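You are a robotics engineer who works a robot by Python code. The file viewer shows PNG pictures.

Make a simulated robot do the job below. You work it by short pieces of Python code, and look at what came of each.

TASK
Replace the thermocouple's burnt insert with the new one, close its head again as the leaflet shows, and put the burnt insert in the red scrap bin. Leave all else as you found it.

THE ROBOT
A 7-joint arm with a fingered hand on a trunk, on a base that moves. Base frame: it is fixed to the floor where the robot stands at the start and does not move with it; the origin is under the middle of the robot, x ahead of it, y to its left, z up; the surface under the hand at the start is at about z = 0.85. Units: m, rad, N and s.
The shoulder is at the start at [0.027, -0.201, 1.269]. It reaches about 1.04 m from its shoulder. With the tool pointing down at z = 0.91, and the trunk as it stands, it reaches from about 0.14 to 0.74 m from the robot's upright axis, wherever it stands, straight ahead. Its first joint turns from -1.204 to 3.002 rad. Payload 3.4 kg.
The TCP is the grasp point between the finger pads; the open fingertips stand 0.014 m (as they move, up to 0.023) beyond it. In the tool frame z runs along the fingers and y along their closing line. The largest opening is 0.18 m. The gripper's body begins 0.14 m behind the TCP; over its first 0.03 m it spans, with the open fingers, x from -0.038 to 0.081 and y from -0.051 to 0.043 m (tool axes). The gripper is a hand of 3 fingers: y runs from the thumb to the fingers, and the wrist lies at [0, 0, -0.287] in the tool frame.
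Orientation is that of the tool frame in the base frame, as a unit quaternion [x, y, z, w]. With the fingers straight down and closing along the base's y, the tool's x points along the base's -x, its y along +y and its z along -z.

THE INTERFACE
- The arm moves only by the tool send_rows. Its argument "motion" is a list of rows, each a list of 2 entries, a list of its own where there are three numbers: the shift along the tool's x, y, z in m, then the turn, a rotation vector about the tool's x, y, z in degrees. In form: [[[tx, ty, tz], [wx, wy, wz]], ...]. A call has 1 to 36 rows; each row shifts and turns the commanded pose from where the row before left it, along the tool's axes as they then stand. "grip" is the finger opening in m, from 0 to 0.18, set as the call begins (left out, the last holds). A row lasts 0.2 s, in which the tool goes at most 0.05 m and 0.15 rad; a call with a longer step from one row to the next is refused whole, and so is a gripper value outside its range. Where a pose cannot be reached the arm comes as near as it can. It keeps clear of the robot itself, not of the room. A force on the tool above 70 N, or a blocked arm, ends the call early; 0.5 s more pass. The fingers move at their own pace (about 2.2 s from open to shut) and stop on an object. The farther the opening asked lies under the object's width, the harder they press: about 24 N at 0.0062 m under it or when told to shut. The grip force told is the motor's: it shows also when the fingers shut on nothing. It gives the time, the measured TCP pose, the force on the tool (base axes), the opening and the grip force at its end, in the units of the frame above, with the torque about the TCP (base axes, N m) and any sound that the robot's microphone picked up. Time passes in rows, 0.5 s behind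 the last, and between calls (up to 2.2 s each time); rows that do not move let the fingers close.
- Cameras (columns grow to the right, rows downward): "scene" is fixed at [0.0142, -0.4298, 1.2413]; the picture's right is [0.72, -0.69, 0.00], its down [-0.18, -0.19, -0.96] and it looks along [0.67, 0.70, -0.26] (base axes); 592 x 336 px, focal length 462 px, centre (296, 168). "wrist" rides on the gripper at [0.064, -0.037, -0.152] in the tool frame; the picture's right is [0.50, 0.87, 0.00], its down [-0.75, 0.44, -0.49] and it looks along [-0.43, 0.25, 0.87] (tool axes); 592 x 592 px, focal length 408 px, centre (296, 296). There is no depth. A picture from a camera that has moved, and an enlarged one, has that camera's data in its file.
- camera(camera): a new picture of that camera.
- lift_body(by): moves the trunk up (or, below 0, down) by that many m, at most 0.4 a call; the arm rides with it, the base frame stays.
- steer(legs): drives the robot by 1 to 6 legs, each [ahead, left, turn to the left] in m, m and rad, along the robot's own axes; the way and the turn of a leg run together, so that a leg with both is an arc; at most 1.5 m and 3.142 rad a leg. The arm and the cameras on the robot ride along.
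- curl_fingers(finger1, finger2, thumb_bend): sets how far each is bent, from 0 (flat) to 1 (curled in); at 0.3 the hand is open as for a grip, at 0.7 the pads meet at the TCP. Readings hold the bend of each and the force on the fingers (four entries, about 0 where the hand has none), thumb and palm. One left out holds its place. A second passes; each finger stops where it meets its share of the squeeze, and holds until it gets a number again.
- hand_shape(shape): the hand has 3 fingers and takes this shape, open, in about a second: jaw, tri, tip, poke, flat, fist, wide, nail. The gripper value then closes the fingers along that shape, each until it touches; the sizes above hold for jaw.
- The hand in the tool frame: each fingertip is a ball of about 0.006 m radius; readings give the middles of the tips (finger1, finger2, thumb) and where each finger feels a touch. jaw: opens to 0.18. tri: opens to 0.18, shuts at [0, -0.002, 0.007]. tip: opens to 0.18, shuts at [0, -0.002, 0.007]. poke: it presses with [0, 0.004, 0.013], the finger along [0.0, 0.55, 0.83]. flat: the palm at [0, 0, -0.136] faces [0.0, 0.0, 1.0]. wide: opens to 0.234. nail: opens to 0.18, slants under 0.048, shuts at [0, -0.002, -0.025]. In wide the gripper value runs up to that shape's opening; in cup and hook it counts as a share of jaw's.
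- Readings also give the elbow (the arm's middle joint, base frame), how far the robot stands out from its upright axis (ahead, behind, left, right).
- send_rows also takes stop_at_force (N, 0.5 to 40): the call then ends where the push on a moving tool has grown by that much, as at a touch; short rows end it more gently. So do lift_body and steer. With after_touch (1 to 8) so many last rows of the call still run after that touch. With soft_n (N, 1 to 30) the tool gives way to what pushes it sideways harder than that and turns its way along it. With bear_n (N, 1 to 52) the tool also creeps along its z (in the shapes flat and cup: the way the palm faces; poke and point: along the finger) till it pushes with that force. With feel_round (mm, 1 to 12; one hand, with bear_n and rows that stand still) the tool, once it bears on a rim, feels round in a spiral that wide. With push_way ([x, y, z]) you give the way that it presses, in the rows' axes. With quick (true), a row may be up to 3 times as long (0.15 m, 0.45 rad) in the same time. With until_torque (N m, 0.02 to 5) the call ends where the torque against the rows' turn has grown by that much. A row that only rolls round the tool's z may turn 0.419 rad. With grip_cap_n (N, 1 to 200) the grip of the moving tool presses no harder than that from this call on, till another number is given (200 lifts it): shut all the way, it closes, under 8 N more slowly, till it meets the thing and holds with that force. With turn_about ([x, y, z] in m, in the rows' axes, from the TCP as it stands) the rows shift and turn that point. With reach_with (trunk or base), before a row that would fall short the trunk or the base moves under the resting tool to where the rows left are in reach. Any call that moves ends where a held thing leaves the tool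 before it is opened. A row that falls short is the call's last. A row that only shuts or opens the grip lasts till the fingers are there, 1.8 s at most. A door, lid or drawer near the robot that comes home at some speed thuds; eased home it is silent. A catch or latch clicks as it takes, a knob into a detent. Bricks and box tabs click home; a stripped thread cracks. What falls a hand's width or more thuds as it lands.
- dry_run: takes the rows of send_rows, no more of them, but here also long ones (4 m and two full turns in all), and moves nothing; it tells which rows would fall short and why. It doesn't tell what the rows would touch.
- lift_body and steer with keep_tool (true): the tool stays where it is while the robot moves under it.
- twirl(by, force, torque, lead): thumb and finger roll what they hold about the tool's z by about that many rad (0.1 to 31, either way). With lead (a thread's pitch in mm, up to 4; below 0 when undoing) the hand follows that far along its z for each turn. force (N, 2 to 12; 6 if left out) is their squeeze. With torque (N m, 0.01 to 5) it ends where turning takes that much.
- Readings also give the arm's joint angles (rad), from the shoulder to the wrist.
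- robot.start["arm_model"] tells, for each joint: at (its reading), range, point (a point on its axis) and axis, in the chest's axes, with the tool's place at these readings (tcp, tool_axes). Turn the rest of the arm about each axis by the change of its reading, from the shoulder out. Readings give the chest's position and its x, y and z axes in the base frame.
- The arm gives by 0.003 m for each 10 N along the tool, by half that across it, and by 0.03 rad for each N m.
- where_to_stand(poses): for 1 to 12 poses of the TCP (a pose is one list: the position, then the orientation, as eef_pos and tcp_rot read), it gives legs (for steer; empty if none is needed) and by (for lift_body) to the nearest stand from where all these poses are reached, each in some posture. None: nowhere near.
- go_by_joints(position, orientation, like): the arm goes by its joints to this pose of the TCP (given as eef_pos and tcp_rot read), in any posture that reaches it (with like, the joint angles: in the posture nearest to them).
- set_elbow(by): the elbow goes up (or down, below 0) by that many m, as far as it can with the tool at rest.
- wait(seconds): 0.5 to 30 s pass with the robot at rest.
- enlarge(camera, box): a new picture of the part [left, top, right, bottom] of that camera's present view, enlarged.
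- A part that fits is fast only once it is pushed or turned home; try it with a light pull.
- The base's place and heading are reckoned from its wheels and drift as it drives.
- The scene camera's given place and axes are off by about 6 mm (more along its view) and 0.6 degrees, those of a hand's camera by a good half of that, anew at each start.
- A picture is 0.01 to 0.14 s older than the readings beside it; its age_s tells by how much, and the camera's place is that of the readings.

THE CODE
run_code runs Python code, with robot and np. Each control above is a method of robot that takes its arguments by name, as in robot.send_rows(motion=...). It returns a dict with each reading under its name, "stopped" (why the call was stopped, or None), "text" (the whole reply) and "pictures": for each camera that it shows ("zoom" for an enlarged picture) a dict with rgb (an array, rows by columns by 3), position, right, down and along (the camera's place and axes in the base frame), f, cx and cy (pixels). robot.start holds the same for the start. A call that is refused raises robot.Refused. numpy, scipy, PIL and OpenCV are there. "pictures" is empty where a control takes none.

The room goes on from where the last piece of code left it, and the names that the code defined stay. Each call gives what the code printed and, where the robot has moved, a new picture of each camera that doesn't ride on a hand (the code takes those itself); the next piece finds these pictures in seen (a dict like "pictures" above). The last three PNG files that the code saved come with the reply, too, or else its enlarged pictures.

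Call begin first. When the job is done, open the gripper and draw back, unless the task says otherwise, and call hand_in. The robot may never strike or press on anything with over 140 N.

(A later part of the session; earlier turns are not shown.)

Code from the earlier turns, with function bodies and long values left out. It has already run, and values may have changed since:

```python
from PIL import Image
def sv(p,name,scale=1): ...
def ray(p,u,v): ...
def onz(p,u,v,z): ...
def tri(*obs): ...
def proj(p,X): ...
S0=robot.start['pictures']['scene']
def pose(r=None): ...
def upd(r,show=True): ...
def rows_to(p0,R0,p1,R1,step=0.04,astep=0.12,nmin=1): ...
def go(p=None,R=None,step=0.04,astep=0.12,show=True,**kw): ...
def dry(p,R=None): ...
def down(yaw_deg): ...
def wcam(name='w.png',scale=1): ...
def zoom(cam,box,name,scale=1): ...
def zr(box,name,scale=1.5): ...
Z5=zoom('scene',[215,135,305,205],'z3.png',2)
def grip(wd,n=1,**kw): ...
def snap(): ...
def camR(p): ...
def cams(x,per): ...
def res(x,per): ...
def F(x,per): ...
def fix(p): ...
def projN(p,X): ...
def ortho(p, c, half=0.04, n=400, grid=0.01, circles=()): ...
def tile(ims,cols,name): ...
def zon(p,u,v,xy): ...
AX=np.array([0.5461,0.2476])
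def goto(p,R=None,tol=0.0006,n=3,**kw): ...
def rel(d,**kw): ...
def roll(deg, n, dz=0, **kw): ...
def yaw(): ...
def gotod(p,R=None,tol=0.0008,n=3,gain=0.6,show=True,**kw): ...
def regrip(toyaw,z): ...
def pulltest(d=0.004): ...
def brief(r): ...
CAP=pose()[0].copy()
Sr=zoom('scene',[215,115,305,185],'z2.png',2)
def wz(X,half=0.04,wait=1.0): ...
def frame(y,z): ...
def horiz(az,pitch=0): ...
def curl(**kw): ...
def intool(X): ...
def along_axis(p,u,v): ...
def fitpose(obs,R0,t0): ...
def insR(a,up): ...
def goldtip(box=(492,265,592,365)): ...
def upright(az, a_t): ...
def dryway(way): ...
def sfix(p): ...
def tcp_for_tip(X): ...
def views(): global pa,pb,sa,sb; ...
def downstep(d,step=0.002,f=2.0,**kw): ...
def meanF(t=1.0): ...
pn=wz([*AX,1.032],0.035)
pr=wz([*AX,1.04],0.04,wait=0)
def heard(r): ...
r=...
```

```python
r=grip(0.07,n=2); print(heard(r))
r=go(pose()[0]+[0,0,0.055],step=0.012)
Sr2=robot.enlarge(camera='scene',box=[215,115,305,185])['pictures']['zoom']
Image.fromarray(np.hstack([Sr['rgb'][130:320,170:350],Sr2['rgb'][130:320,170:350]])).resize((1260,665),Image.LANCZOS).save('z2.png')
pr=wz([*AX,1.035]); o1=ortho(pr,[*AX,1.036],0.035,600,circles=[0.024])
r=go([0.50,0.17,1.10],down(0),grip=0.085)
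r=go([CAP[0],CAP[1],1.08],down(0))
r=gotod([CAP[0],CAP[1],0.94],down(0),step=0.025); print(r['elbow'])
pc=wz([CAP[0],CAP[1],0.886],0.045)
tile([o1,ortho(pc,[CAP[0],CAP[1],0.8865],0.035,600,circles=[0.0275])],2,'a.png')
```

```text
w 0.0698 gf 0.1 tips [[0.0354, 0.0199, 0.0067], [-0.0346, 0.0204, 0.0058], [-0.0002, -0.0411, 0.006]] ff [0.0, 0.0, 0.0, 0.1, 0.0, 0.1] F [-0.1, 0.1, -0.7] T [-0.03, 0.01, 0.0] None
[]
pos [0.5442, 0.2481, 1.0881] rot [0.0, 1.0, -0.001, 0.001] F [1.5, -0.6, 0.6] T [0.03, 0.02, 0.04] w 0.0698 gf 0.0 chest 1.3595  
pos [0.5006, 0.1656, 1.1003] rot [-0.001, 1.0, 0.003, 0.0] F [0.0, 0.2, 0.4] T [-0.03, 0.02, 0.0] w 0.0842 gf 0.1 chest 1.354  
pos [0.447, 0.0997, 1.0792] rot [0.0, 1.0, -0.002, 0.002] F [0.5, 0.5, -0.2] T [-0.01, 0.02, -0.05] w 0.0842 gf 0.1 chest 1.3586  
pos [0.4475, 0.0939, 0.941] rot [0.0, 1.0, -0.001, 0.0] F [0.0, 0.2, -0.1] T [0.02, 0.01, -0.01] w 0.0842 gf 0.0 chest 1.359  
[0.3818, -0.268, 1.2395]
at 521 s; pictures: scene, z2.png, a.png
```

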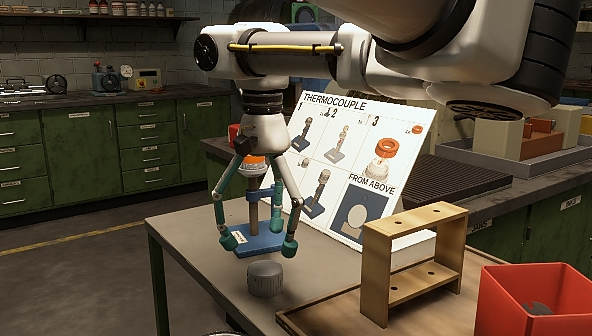

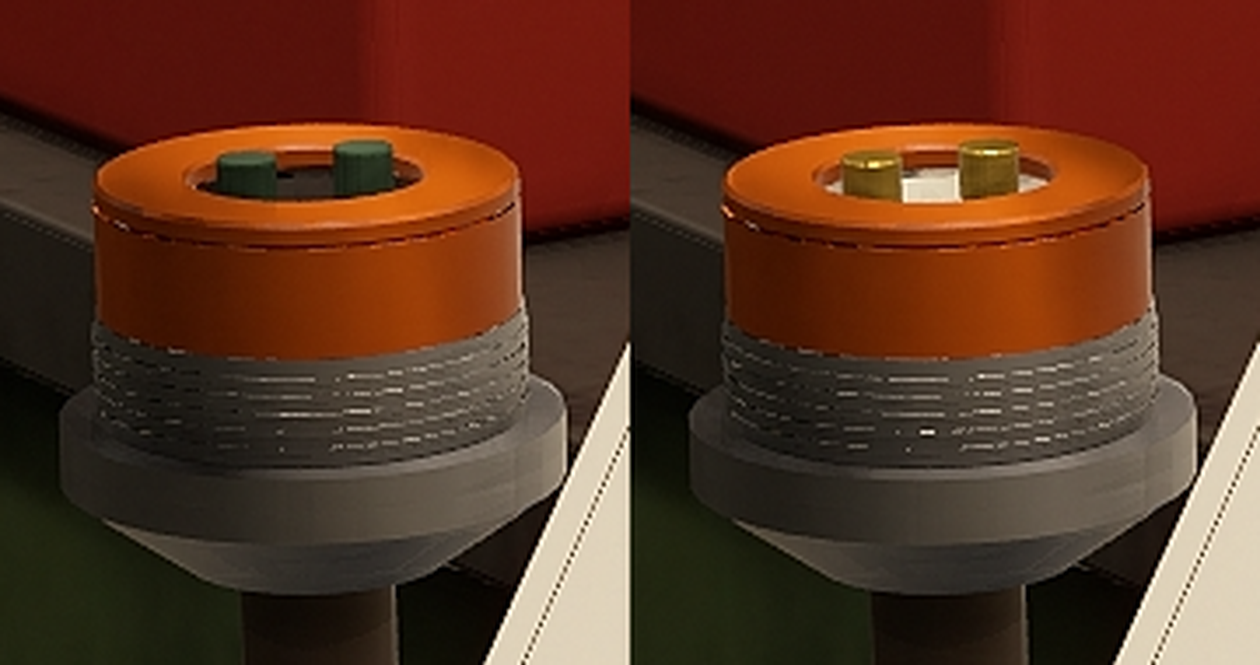

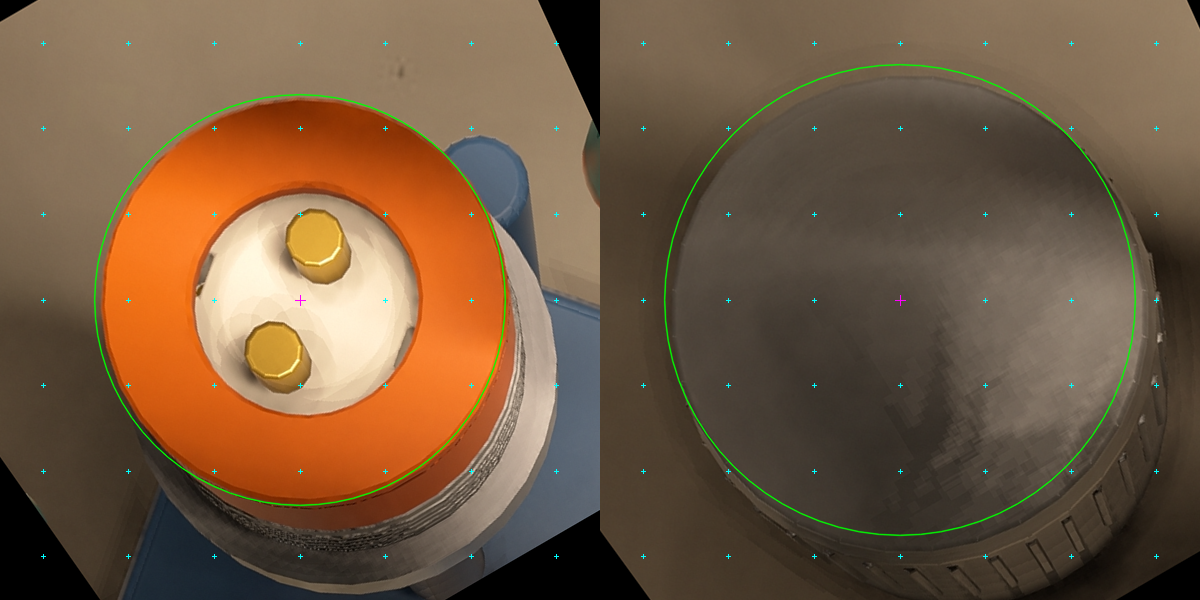

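```python
CC=np.array([CAP[0]-0.0012,CAP[1]-0.0008])
r=gotod([*CC,0.895],down(0),step=0.012)
r=gotod([*CC,0.876],down(0),step=0.004,stop_at_force=3)
r=grip(0.0,n=3,grip_cap_n=24); print(r.get('touch')); brief(r); zg=pose()[0][2]
r=go(pose()[0]+[0,0,0.03],step=0.006)
r=go([0.46,0.10,1.11],down(0),step=0.025)
r=go([*AX,1.11],down(0),step=0.025)
roll(150-yaw(),10)
r=gotod([*AX,1.072],down(150),step=0.008); print(r['joint angles'])
pc=wz([*AX,1.08],0.045)
ztop=pose()[0][2]-zg+0.8865
tile([ortho(pc,[*AX,ztop],0.035,700,circles=[0.0275])],1,'a.png')
zoom('scene',[225,120,280,175],'z2.png',2);
```

```text
pos [0.4436, 0.0951, 0.8944] rot [0.001, 1.0, 0.001, -0.001] F [0.0, 0.0, 0.5] T [0.0, -0.04, -0.01] w 0.0842 gf 0.1 chest 1.3629  
pos [0.4456, 0.0934, 0.8776] rot [0.0, 1.0, 0.002, -0.002] F [-0.4, 0.1, 1.1] T [-0.03, -0.01, 0.01] w 0.0842 gf 0.0 chest 1.3629  
w 0.0537 gf 24.2 tips [[0.0281, 0.0181, 0.0078], [-0.0293, 0.0182, 0.0064], [0.0004, -0.0293, 0.0067]] ff [21.4, 22.1, 0.0, 0.0, 23.1, 0.1] F [0.4, -0.1, 0.3] T [0.01, -0.01, -0.01] None
[[0.0247, 0.017, 0.0069], [-0.0258, 0.0158, 0.0071], [-0.001, -0.0258, 0.0066]]
pos [0.4455, 0.0938, 0.8773] rot [0.0, 1.0, 0.002, -0.003] F [0.4, -0.1, 0.3] T [0.01, -0.01, -0.01] w 0.0537 gf 24.2 chest 1.3629  
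pos [0.4445, 0.094, 0.9073] rot [0.0, 1.0, 0.003, -0.003] F [-0.1, 0.9, -0.9] T [0.0, -0.02, 0.0] w 0.0537 gf 23.9 chest 1.3629  
pos [0.4611, 0.1, 1.1077] rot [-0.001, 1.0, 0.001, 0.001] F [-0.1, 0.2, -0.2] T [-0.02, 0.02, -0.01] w 0.0537 gf 23.9 chest 1.3609  
pos [0.5439, 0.2494, 1.1133] rot [-0.001, 1.0, -0.003, 0.003] F [0.2, 0.5, -0.6] T [0.0, -0.01, 0.0] w 0.0533 gf 24.2 chest 1.3628  
yaw 149.7 pos [0.5449, 0.2467, 1.1108] rot [0.965, -0.261, 0.002, 0.0] F [0.4, -0.7, -0.9] T [0.03, 0.01, -0.01] w 0.0529 gf 24.1 chest 1.3776  
pos [0.5467, 0.2462, 1.0725] rot [0.966, -0.259, -0.003, -0.002] F [0.3, 0.6, -1.4] T [-0.01, -0.05, 0.01] w 0.0529 gf 23.9 chest 1.3776  
[1.473, -0.215, -1.491, 1.197, 1.447, -1.625, -2.786]
at 542 s; pictures: scene, a.png, z2.png
```

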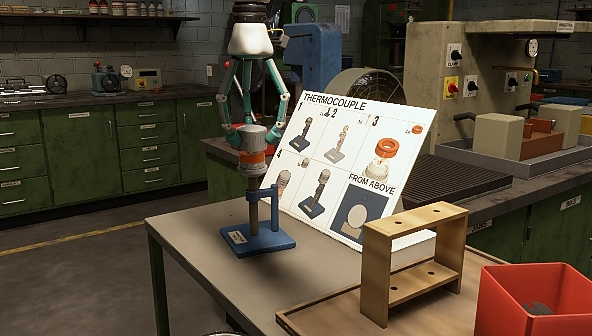

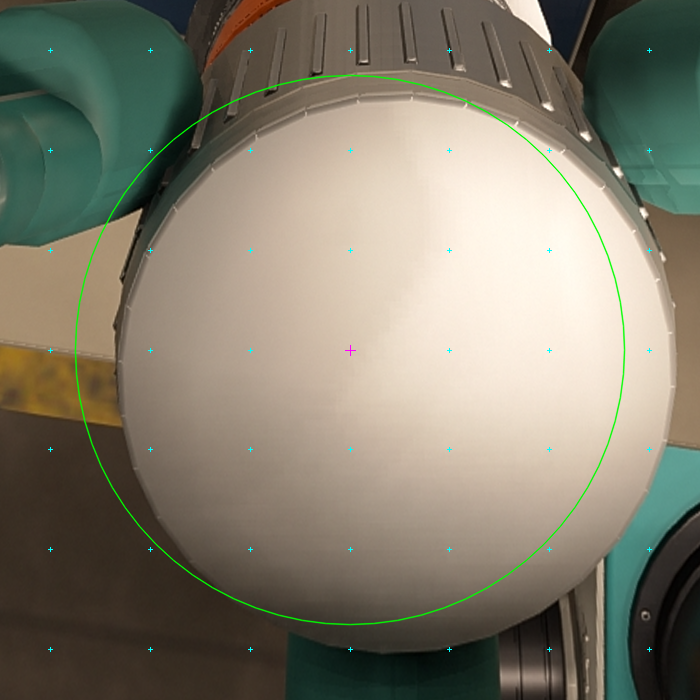

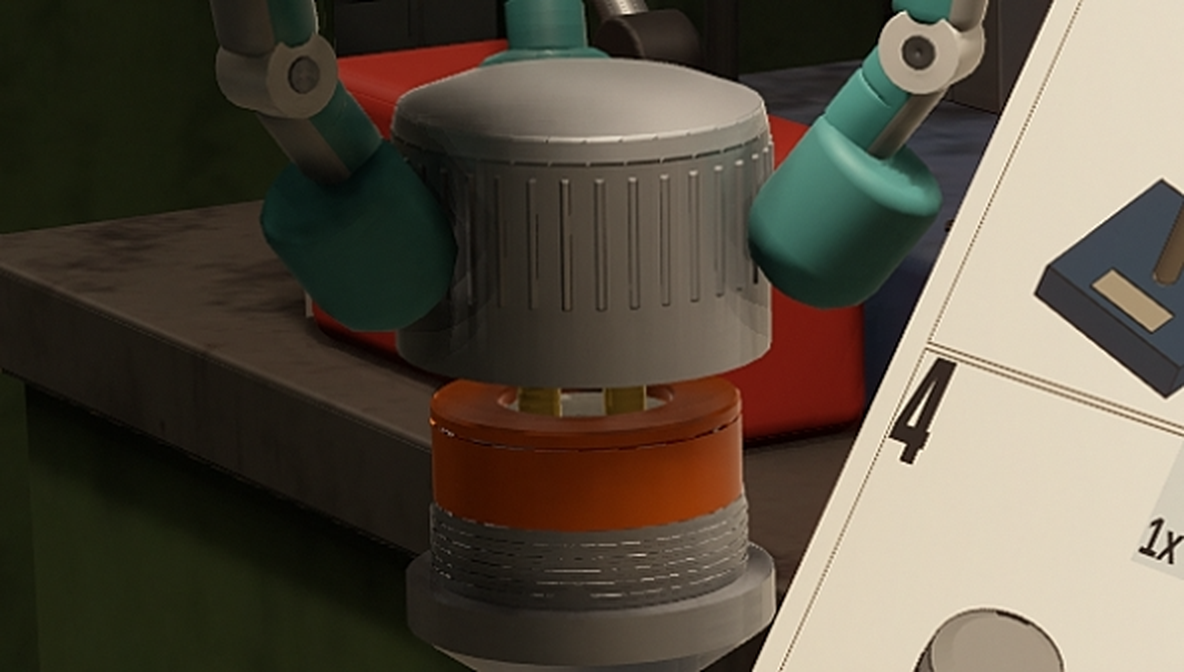

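```python
r=gotod(pose()[0]+[0.0018,0.0045,-0.003],down(150))
pc=wz([*AX,1.08],0.045)
ztop=pose()[0][2]-zg+0.8865
tile([ortho(pc,[*AX,ztop],0.035,700,circles=[0.0275])],1,'a.png')
zoom('scene',[225,120,280,175],'z2.png',2);
```

```text
pos [0.5479, 0.2504, 1.0686] rot [0.966, -0.259, 0.0, 0.001] F [-0.2, 0.6, -0.3] T [0.02, 0.04, 0.0] w 0.0527 gf 24.0 chest 1.3776
at 545 s; pictures: scene, a.png, z2.png
```

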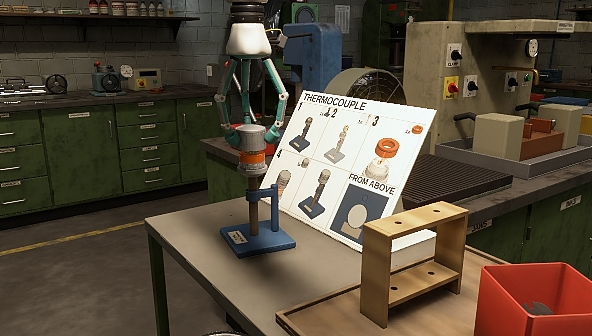

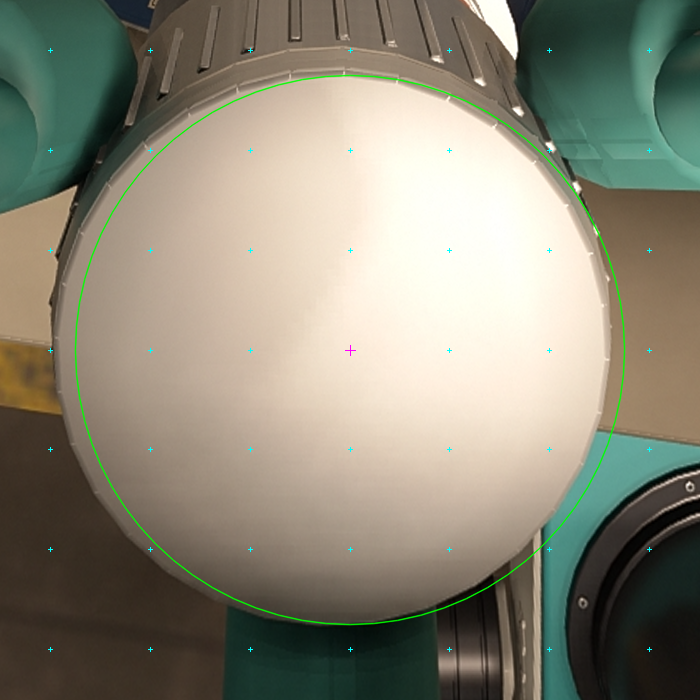

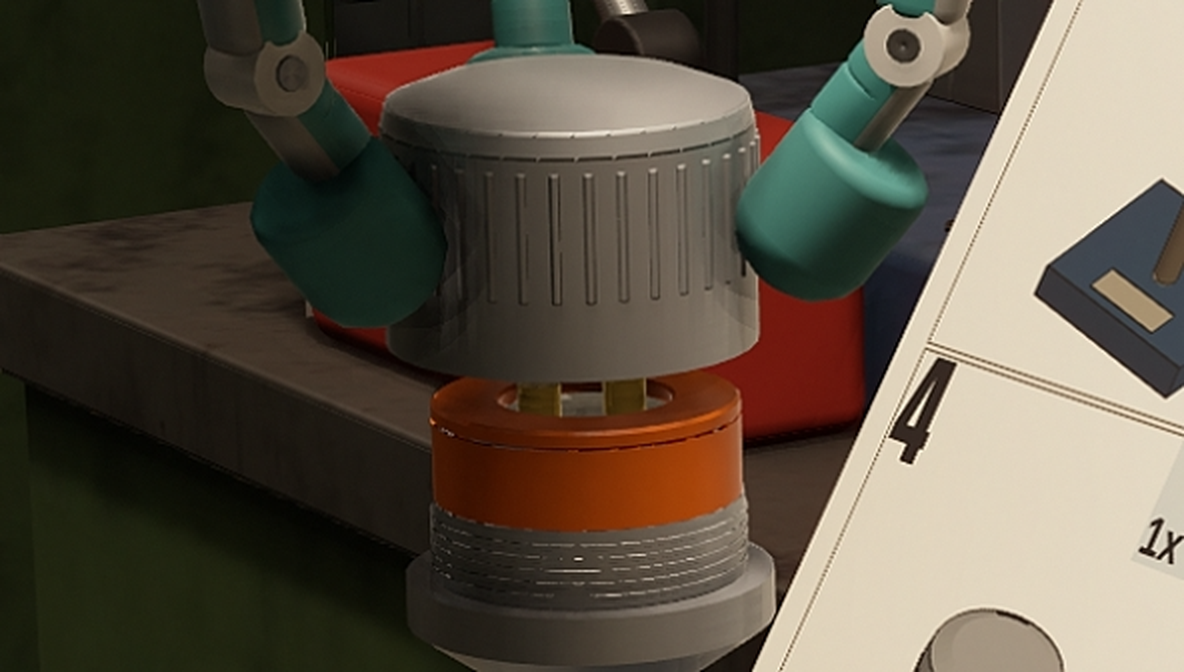

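```python
r=rel([0.0005,-0.0016,0])
r=downstep(0.032,step=0.001,f=3); Fm=meanF()
zoom('scene',[225,120,280,175],'z2.png',2);
```

```text
pos [0.549, 0.2489, 1.0707] rot [0.966, -0.259, 0.0, 0.001] F [0.4, -0.8, -0.2] T [0.04, 0.03, -0.02] w 0.0523 gf 24.1 chest 1.3776  
pos [0.5489, 0.2508, 1.0389] rot [0.966, -0.259, -0.001, 0.0] F [0.2, 1.0, -0.5] T [0.05, 0.01, -0.04] w 0.0527 gf 24.2 chest 1.3776 STOP stopped in row 32: the force on the tool changed by as much as was ask 
   tip est [0.5489 0.2508 1.0389] [23.1, 24.2, 0.0, 0.0, 19.8, 0.0]
meanF [-0.6, 0.99, 0.45] [0.0, 0.01, -0.01] [0.5489, 0.2508, 1.0389]
at 554 s; pictures: scene, z2.png
```

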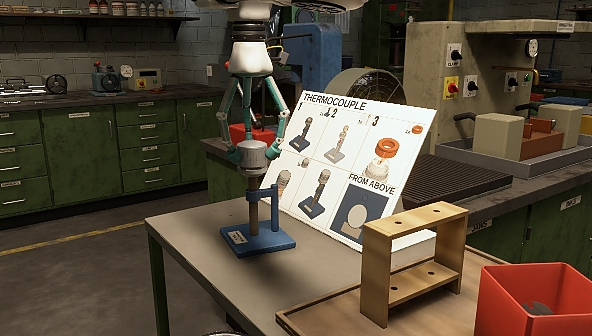

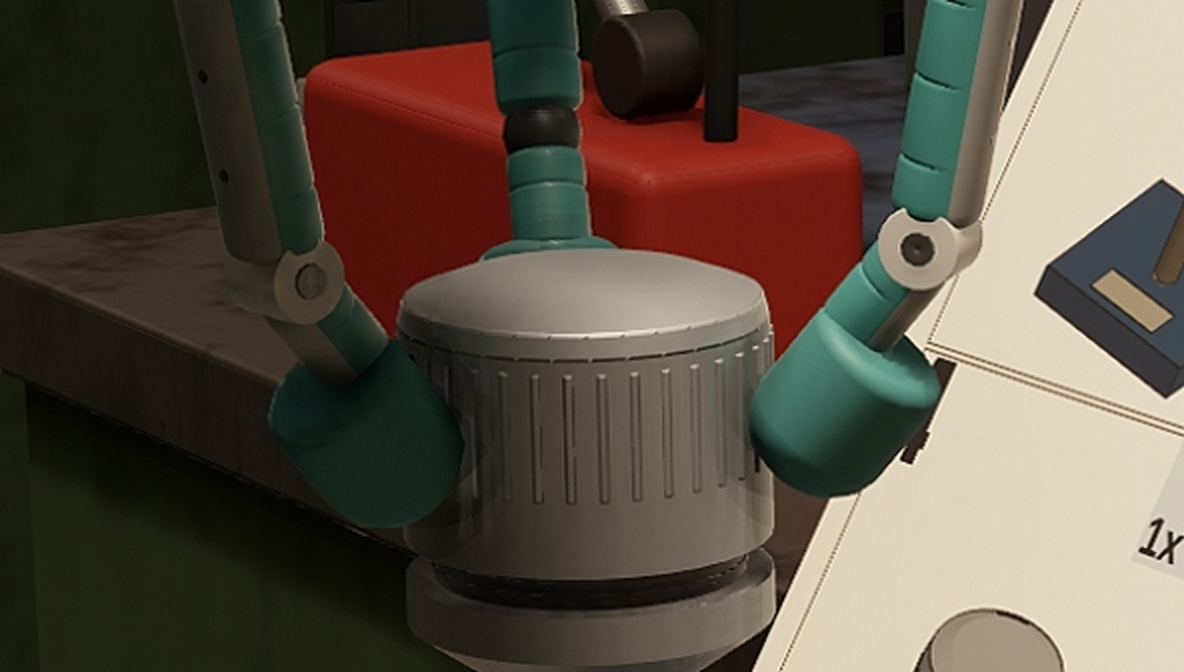

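```python
grip(0.075)
r=gotod([*AX,1.040],down(150))
Sg0=zoom('scene',[215,135,305,205],'z1.png',1.5);
r=grip(0.0,n=2); print(r.get('touch'))
r=downstep(0.003,step=0.001,f=3)
done=0
for i in range(4):
    r=roll(-30,4,dz=-0.0003,until_torque=0.2); done+=30
    if r['stopped']: break
zoom('scene',[215,135,305,205],'z2.png',1.5);
```

```text
w 0.0755 gf 0.1 tips [[0.0375, 0.022, 0.0068], [-0.0379, 0.0219, 0.0067], [0.0003, -0.0439, 0.007]] ff [0.1, 0.0, 0.1, 0.0, 0.0, 0.1] F [0.4, 0.3, -0.5] T [-0.01, 0.0, 0.03] None
pos [0.5458, 0.2485, 1.0416] rot [0.966, -0.259, 0.0, 0.001] F [0.0, -0.6, 0.4] T [0.01, 0.04, 0.0] w 0.0751 gf 0.1 chest 1.3777  
w 0.053 gf 24.6 tips [[0.0275, 0.0174, 0.0071], [-0.0274, 0.0165, 0.0072], [0.0005, -0.0308, 0.0061]] ff [21.8, 21.6, 0.0, 0.0, 25.4, 0.0] F [2.1, 2.5, -0.6] T [-0.06, 0.03, -0.03] None
[[0.0256, 0.0154, 0.0062], [-0.025, 0.0148, 0.0071], [0.0006, -0.028, 0.0059]]
pos [0.5467, 0.2492, 1.0399] rot [0.966, -0.258, 0.001, -0.002] F [1.0, 1.2, 2.6] T [-0.07, 0.05, -0.05] w 0.053 gf 23.8 chest 1.3767  
   tip est [0.5467 0.2492 1.0399] [22.4, 22.3, 0.0, 0.0, 24.9, 0.0]
yaw 120.0 pos [0.5467, 0.2489, 1.0397] rot [0.866, -0.5, 0.0, -0.003] F [3.4, 2.6, 2.7] T [-0.03, 0.05, 0.05] w 0.0531 gf 23.7 chest 1.3767  
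yaw 90.0 pos [0.5464, 0.2479, 1.0392] rot [-0.707, 0.707, 0.001, 0.001] F [1.5, 0.9, 3.1] T [0.0, 0.01, 0.02] w 0.0531 gf 23.9 chest 1.3801  
yaw 60.2 pos [0.5459, 0.2476, 1.0391] rot [-0.501, 0.865, 0.001, 0.002] F [3.4, 1.2, 2.2] T [-0.02, 0.02, 0.03] w 0.0535 gf 24.1 chest 1.3755  
yaw 30.4 pos [0.5461, 0.2477, 1.0387] rot [-0.262, 0.965, 0.001, 0.001] F [2.5, 0.2, 2.9] T [0.01, 0.01, 0.01] w 0.0536 gf 24.0 chest 1.3747
at 565 s; pictures: scene, z1.png, z2.png
```

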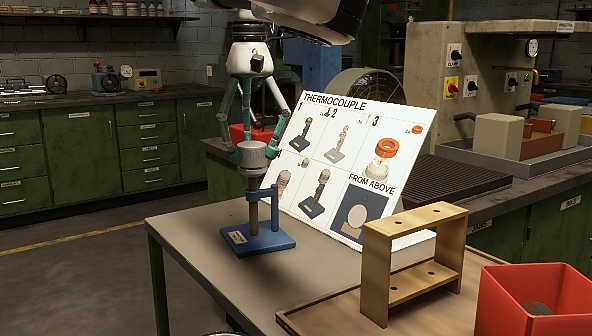

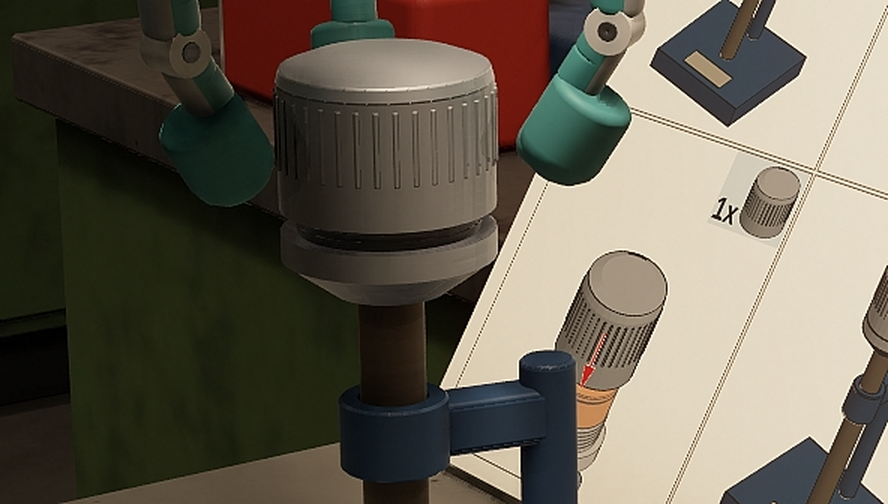

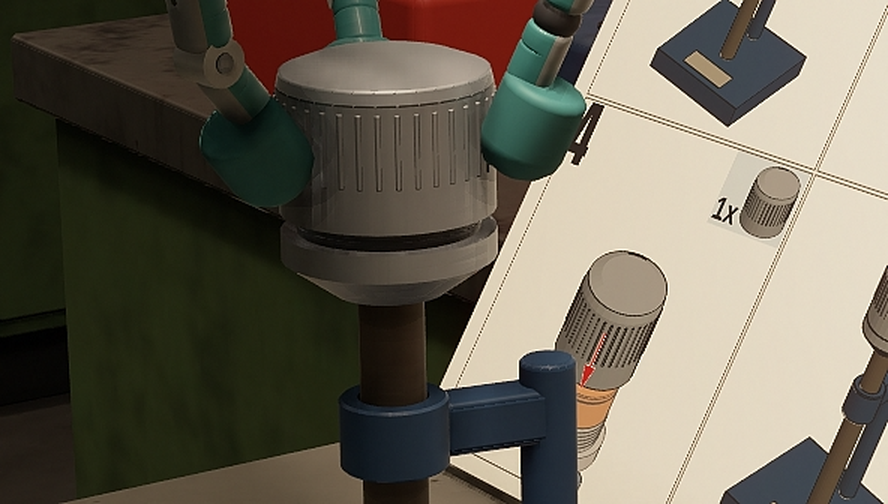

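```python
tight=False
def stroke(n):
    global done,tight
    for i in range(n):
        r=roll(-60,6,dz=-0.002/6,until_torque=0.2); done+=60
        if r['stopped'] or abs(r['ft_torque'][2])>0.2: tight=True; return
stroke(3)
if not tight:
    regrip(150,1.038); downstep(0.001,step=0.001,f=3); stroke(5)
print(done,tight)
zoom('scene',[215,135,305,205],'z2.png',1.5);
```

```text
yaw -29.8 pos [0.5465, 0.2466, 1.0385] rot [0.257, 0.966, 0.002, 0.001] F [2.1, -0.9, 5.5] T [0.02, 0.01, 0.05] w 0.0532 gf 24.0 chest 1.376  
yaw -89.8 pos [0.5474, 0.2472, 1.037] rot [0.706, 0.708, 0.002, 0.001] F [1.7, 1.4, 5.5] T [-0.02, -0.02, 0.06] w 0.0534 gf 23.6 chest 1.3757  
yaw -149.6 pos [0.5475, 0.2475, 1.0366] rot [0.965, 0.262, 0.001, 0.0] F [-0.2, 1.7, 4.6] T [-0.05, -0.02, 0.04] w 0.0535 gf 24.4 chest 1.3758  
w 0.0749 gf 0.2 tips [[0.0384, 0.0214, 0.0071], [-0.0387, 0.0216, 0.0073], [0.0004, -0.0431, 0.0072]] ff [0.0, 0.1, 0.0, 0.0, 0.0, 0.0] F [-0.5, 0.5, -0.4] T [0.01, 0.02, 0.03] None
yaw 149.7 pos [0.5462, 0.2464, 1.0362] rot [0.965, -0.261, 0.001, -0.003] F [0.4, -0.6, 1.0] T [-0.03, -0.03, 0.01] w 0.0749 gf 0.0 chest 1.3686  
pos [0.5473, 0.2497, 1.0376] rot [0.966, -0.257, -0.002, -0.002] F [-0.9, 0.1, -1.0] T [-0.02, 0.0, 0.0] w 0.0749 gf 0.1 chest 1.3686  
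w 0.0529 gf 24.3 tips [[0.028, 0.0168, 0.0074], [-0.0278, 0.0171, 0.0074], [-0.0005, -0.0304, 0.0059]] ff [21.8, 21.1, 0.1, 0.1, 24.2, 0.0] F [1.7, 1.8, -0.3] T [-0.08, 0.05, -0.01] None
pos [0.5466, 0.2488, 1.036] rot [0.967, -0.256, -0.002, 0.0] F [0.3, 0.9, 0.4] T [-0.11, 0.01, 0.03] w 0.0529 gf 24.2 chest 1.3683  
   tip est [0.5466 0.2488 1.036 ] [22.3, 21.6, 0.0, 0.0, 23.8, 0.0]
yaw 89.8 pos [0.5479, 0.248, 1.0357] rot [-0.706, 0.708, 0.001, 0.002] F [3.2, -0.5, 0.1] T [-0.03, 0.03, 0.0] w 0.0532 gf 24.2 chest 1.3685  
yaw 30.3 pos [0.5475, 0.2468, 1.0345] rot [-0.261, 0.965, 0.004, 0.0] F [0.9, -2.2, -0.4] T [0.0, -0.01, 0.04] w 0.0535 gf 24.1 chest 1.3718  
yaw -29.9 pos [0.5475, 0.2467, 1.0344] rot [0.258, 0.966, 0.002, 0.0] F [-0.6, -2.6, 0.8] T [-0.04, -0.09, 0.04] w 0.0535 gf 24.1 chest 1.3679  
yaw -90.0 pos [0.5448, 0.2467, 1.034] rot [0.707, 0.707, 0.001, -0.001] F [-2.9, -3.4, 1.7] T [-0.04, -0.04, 0.02] w 0.0534 gf 23.9 chest 1.3701  
yaw -150.0 pos [0.5459, 0.2481, 1.0342] rot [0.966, 0.259, 0.0, -0.004] F [-2.5, 2.3, 1.6] T [0.0, -0.03, 0.04] w 0.0535 gf 23.9 chest 1.367  
600 False
at 588 s; pictures: scene, z2.png
```

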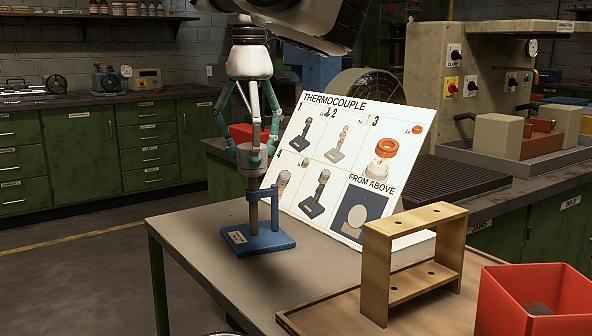

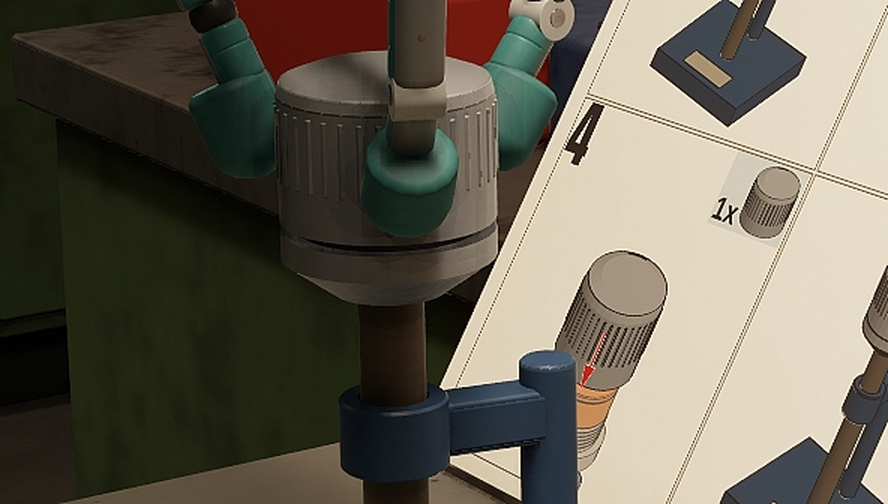

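```python
regrip(150,1.0355); downstep(0.001,step=0.001,f=3); stroke(5)
if not tight:
    regrip(150,1.0345); downstep(0.001,step=0.001,f=3)
    for i in range(15):
        r=roll(-20,5,dz=-0.002/18,until_torque=0.2); done+=20
        if r['stopped'] or abs(r['ft_torque'][2])>0.15: tight=True; break
print(done,tight,yaw())
zoom('scene',[215,135,305,205],'z2.png',2);
```

```text
w 0.0752 gf 0.0 tips [[0.038, 0.0225, 0.0068], [-0.0371, 0.0224, 0.007], [-0.0004, -0.0437, 0.0081]] ff [0.1, 0.0, 0.0, 0.0, 0.0, 0.0] F [-0.5, -0.3, 0.3] T [0.02, -0.05, -0.03] None
yaw 150.0 pos [0.5487, 0.2483, 1.0343] rot [0.966, -0.259, -0.002, -0.002] F [0.7, 0.2, -0.3] T [0.04, 0.0, -0.01] w 0.0752 gf 0.1 chest 1.3678  
pos [0.5456, 0.2481, 1.0343] rot [0.966, -0.258, 0.001, 0.0] F [-0.6, 0.0, -0.6] T [0.01, -0.02, -0.01] w 0.0752 gf 0.1 chest 1.3678  
w 0.0531 gf 23.9 tips [[0.0269, 0.0156, 0.0069], [-0.0288, 0.0164, 0.0069], [-0.0001, -0.0324, 0.0052]] ff [21.0, 21.1, 0.0, 0.0, 24.4, 0.1] F [1.9, 2.0, 0.3] T [-0.01, 0.04, -0.03] None
pos [0.5462, 0.2483, 1.0346] rot [0.966, -0.259, 0.001, 0.0] F [2.1, 1.4, 0.1] T [-0.01, 0.01, 0.02] w 0.0531 gf 24.0 chest 1.366  
   tip est [0.5462 0.2483 1.0346] [21.0, 21.1, 0.1, 0.0, 24.3, 0.1]
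yaw 89.8 pos [0.5459, 0.248, 1.034] rot [-0.706, 0.708, 0.002, 0.0] F [2.9, 2.4, 1.7] T [0.01, -0.03, -0.01] w 0.0537 gf 24.6 chest 1.3678  
yaw 30.0 pos [0.5471, 0.2477, 1.0331] rot [-0.259, 0.966, 0.0, -0.001] F [0.8, 0.5, 0.5] T [0.03, 0.03, 0.05] w 0.0533 gf 24.5 chest 1.3706  
yaw -30.3 pos [0.5473, 0.2477, 1.0327] rot [0.261, 0.965, -0.002, -0.003] F [0.8, 1.1, 0.5] T [0.08, -0.13, 0.07] w 0.0536 gf 24.1 chest 1.3727  
yaw -90.2 pos [0.5459, 0.2471, 1.0323] rot [0.708, 0.706, -0.001, -0.001] F [1.9, 2.0, 1.7] T [0.05, -0.11, 0.03] w 0.0535 gf 24.1 chest 1.3759  
yaw -150.2 pos [0.5465, 0.2478, 1.0324] rot [0.966, 0.257, -0.002, -0.001] F [-1.8, 1.0, 2.9] T [0.02, 0.01, 0.03] w 0.0539 gf 23.9 chest 1.3756  
w 0.0753 gf 0.0 tips [[0.0367, 0.0218, 0.0069], [-0.0377, 0.0222, 0.0077], [0.0002, -0.0439, 0.0073]] ff [0.0, 0.0, 0.1, 0.1, 0.0, 0.1] F [0.2, -0.5, -0.4] T [0.01, -0.01, 0.03] None
yaw 150.1 pos [0.547, 0.2477, 1.0314] rot [0.966, -0.258, 0.0, 0.0] F [0.8, 0.3, -0.3] T [0.02, 0.0, 0.0] w 0.0751 gf 0.0 chest 1.37  
pos [0.5457, 0.2475, 1.0345] rot [0.966, -0.258, 0.0, 0.001] F [-1.1, -0.7, 0.7] T [0.03, 0.02, -0.04] w 0.0751 gf 0.1 chest 1.37  
w 0.053 gf 24.2 tips [[0.028, 0.0167, 0.0072], [-0.0277, 0.0164, 0.007], [-0.0002, -0.0321, 0.0061]] ff [23.0, 22.2, 0.0, 0.0, 25.2, 0.0] F [1.3, 0.7, 0.1] T [-0.1, 0.02, 0.02] None
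pos [0.5471, 0.2475, 1.0336] rot [0.966, -0.258, -0.001, 0.001] F [2.0, 2.3, 0.0] T [-0.03, 0.04, -0.02] w 0.053 gf 23.8 chest 1.3704  
   tip est [0.5471 0.2475 1.0336] [22.5, 22.2, 0.1, 0.0, 25.4, 0.0]
yaw 130.0 pos [0.5468, 0.2474, 1.0336] rot [0.906, -0.422, -0.001, 0.003] F [2.0, 1.7, 2.3] T [-0.01, 0.0, 0.02] w 0.0535 gf 24.0 chest 1.3732  
yaw 110.0 pos [0.5466, 0.2475, 1.0335] rot [0.819, -0.574, -0.001, 0.002] F [3.3, 0.9, 2.7] T [-0.03, 0.03, 0.06] w 0.0535 gf 24.2 chest 1.3732  
yaw 90.0 pos [0.5463, 0.2473, 1.0334] rot [-0.707, 0.707, -0.001, -0.003] F [2.5, 0.7, -0.5] T [0.01, -0.02, 0.0] w 0.0537 gf 24.5 chest 1.3723  
yaw 70.2 pos [0.5464, 0.2476, 1.0334] rot [-0.575, 0.818, 0.0, -0.003] F [0.4, 1.1, 0.8] T [0.07, 0.03, 0.04] w 0.0537 gf 23.9 chest 1.3678  
yaw 50.3 pos [0.5464, 0.2479, 1.0334] rot [-0.425, 0.905, 0.001, -0.002] F [0.1, 0.3, -0.3] T [0.07, -0.02, 0.07] w 0.0536 gf 23.8 chest 1.3678  
yaw 30.1 pos [0.5465, 0.2486, 1.0344] rot [-0.26, 0.966, 0.001, -0.002] F [-1.1, 1.8, -0.3] T [0.06, 0.01, 0.03] w 0.0535 gf 23.8 chest 1.3706  
yaw 10.0 pos [0.5463, 0.2489, 1.0344] rot [-0.087, 0.996, -0.001, -0.003] F [2.8, 1.7, 0.0] T [0.04, -0.06, 0.04] w 0.0537 gf 24.0 chest 1.3721  
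yaw -9.8 pos [0.547, 0.2488, 1.0343] rot [0.085, 0.996, 0.002, -0.001] F [2.7, 1.9, 1.1] T [0.02, -0.05, 0.11] w 0.0537 gf 24.7 chest 1.3718  
yaw -29.4 pos [0.5476, 0.2481, 1.0342] rot [0.254, 0.967, 0.001, -0.001] F [3.2, 3.1, -0.3] T [0.01, 0.0, 0.3] w 0.0537 gf 24.1 chest 1.3719  
1080 True -29.434522450322504
at 625 s; pictures: scene, z2.png
```

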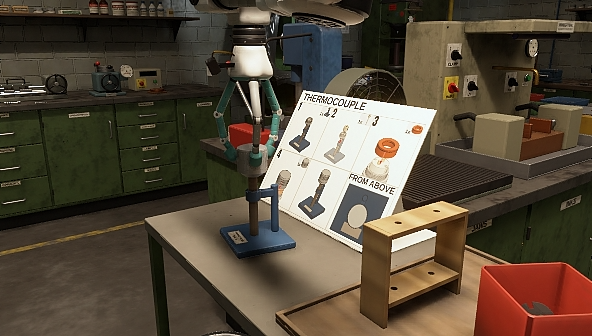

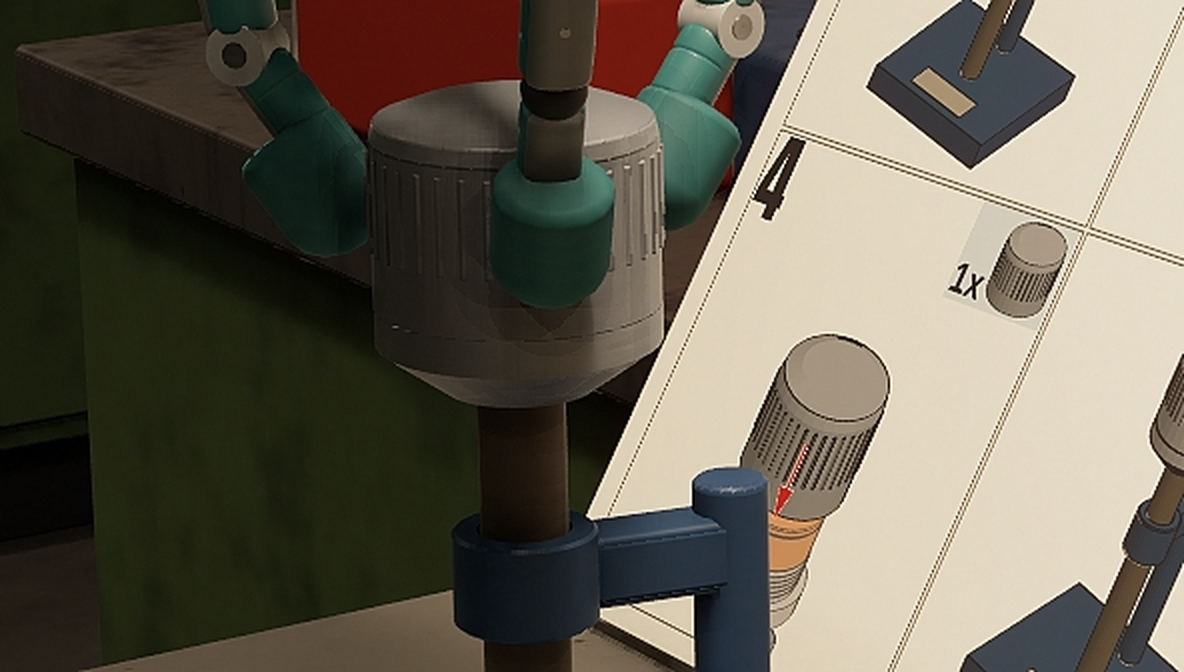

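```python
for i in range(4):
    r=roll(-2,2)
    if abs(r['ft_torque'][2])>0.45 or heard(r): break
r=upd(robot.wait(seconds=0.5))
```

```text
yaw -31.6 pos [0.5472, 0.2483, 1.0342] rot [0.272, 0.962, 0.001, -0.003] F [2.0, 2.3, 0.2] T [0.02, -0.06, 0.33] w 0.0537 gf 24.5 chest 1.3719  
yaw -33.5 pos [0.5474, 0.2482, 1.0342] rot [0.288, 0.958, 0.003, 0.0] F [2.1, 2.2, 0.7] T [0.0, -0.04, 0.43] w 0.0537 gf 24.9 chest 1.3719  
yaw -35.0 pos [0.5472, 0.248, 1.034] rot [0.301, 0.954, 0.0, -0.003] F [2.9, 1.0, -0.3] T [0.0, -0.01, 0.55] w 0.054 gf 24.2 chest 1.3719  
pos [0.5471, 0.2479, 1.034] rot [0.301, 0.954, 0.002, -0.002] F [3.0, 2.1, 0.0] T [0.03, -0.06, 0.6] w 0.054 gf 24.3 chest 1.3719
at 628 s; pictures: scene
```

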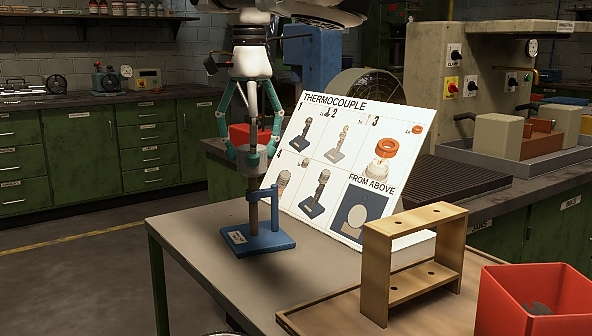

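```python
r=grip(0.09,n=2); print(heard(r))
r=go(pose()[0]+[0,0,0.09],step=0.015)
r=go([0.47,0.10,1.2],down(-30),grip=0.18)
r=go([0.42,-0.33,1.2],down(-30),step=0.03)
upd(robot.wait(seconds=1),False)
Wf=fix(wcam('w.png',1.5))
r=go([0.42,-0.15,1.22],down(0),step=0.03)
upd(robot.set_elbow(by=0.1))
Z6=robot.enlarge(camera='scene',box=[215,135,305,205])['pictures']['zoom']
Image.fromarray(np.hstack([Z5['rgb'][:,150:400],Z6['rgb'][:,150:400]])).resize((1250,840),Image.LANCZOS).save('z2.png')
Sf=robot.camera(camera='scene')['pictures']['scene']
Image.fromarray(np.vstack([S0['rgb'],Sf['rgb']])).resize((1036,1176),Image.LANCZOS).save('a.png')
```

```text
w 0.0899 gf 0.1 tips [[0.044, 0.0244, 0.0069], [-0.0442, 0.0266, 0.0071], [-0.0007, -0.0517, 0.0072]] ff [0.0, 0.0, 0.0, 0.0, 0.0, 0.0] F [0.8, 0.3, 0.3] T [-0.01, 0.01, 0.01] None
[]
pos [0.5441, 0.2479, 1.124] rot [0.308, 0.951, 0.001, -0.003] F [-0.3, 0.0, 0.8] T [0.01, 0.02, -0.02] w 0.0899 gf 0.2 chest 1.3721  
pos [0.4708, 0.0991, 1.2009] rot [0.261, 0.965, -0.001, 0.003] F [0.3, 0.3, -0.7] T [-0.01, -0.02, 0.02] w 0.1799 gf 0.0 chest 1.3842  
pos [0.4244, -0.3289, 1.1994] rot [0.257, 0.966, -0.002, -0.002] F [-0.4, 0.7, -0.1] T [-0.03, 0.01, -0.03] w 0.1799 gf 0.1 chest 1.378  
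pos [0.4216, -0.1504, 1.2217] rot [-0.001, 1.0, 0.001, 0.004] F [0.5, -0.1, 0.3] T [-0.02, 0.02, 0.0] w 0.1799 gf 0.0 chest 1.3693  
pos [0.4219, -0.1505, 1.2219] rot [-0.001, 1.0, 0.002, 0.002] F [0.1, -0.9, 0.0] T [-0.02, 0.03, 0.01] w 0.1799 gf 0.2 chest 1.3693
at 643 s; pictures: scene, w.png, z2.png, a.png
```

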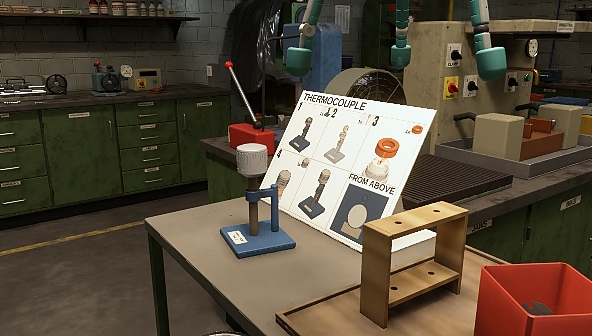

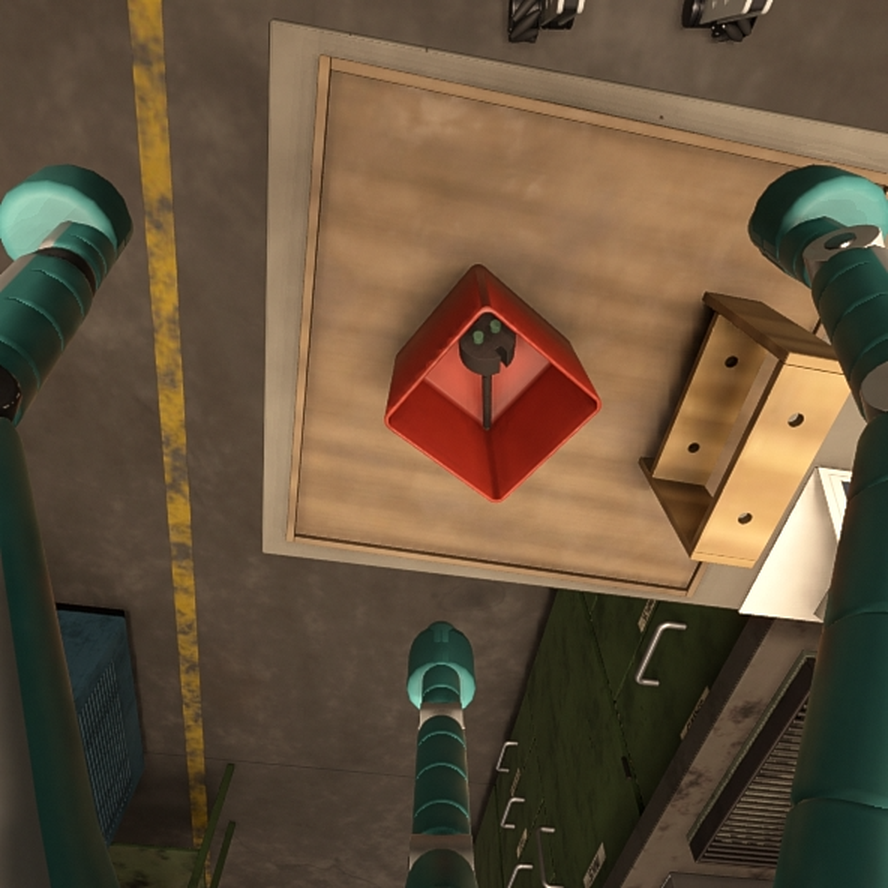

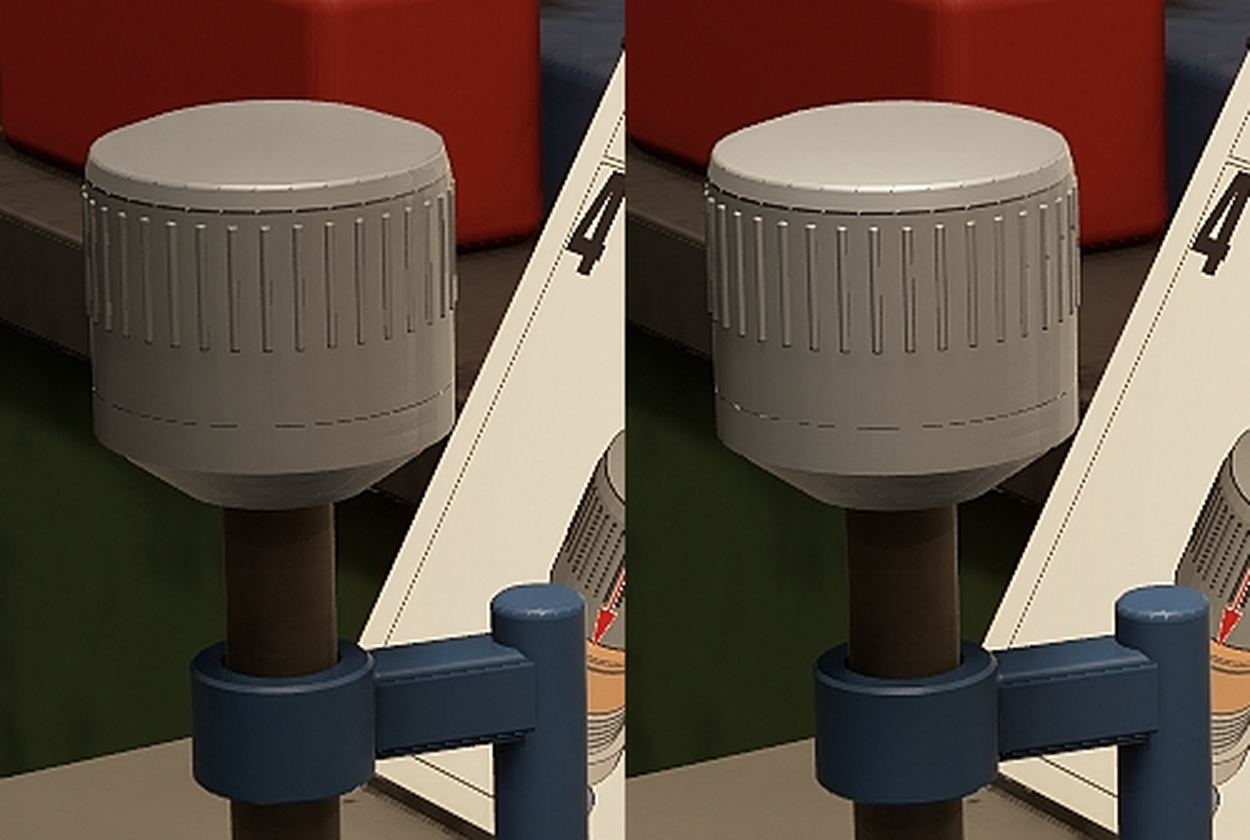

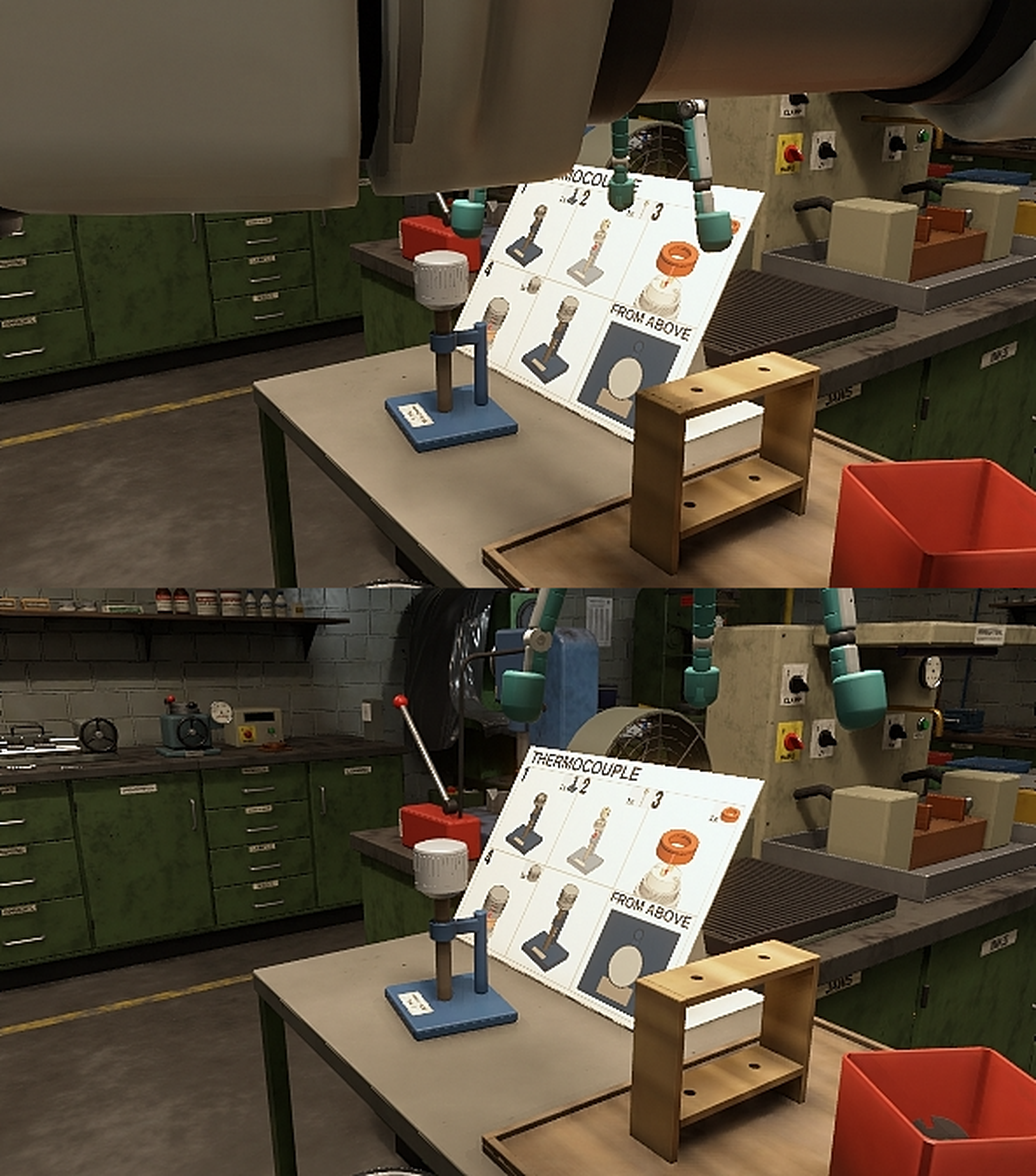

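Request:
hand_in()

```text
Handed in.
```

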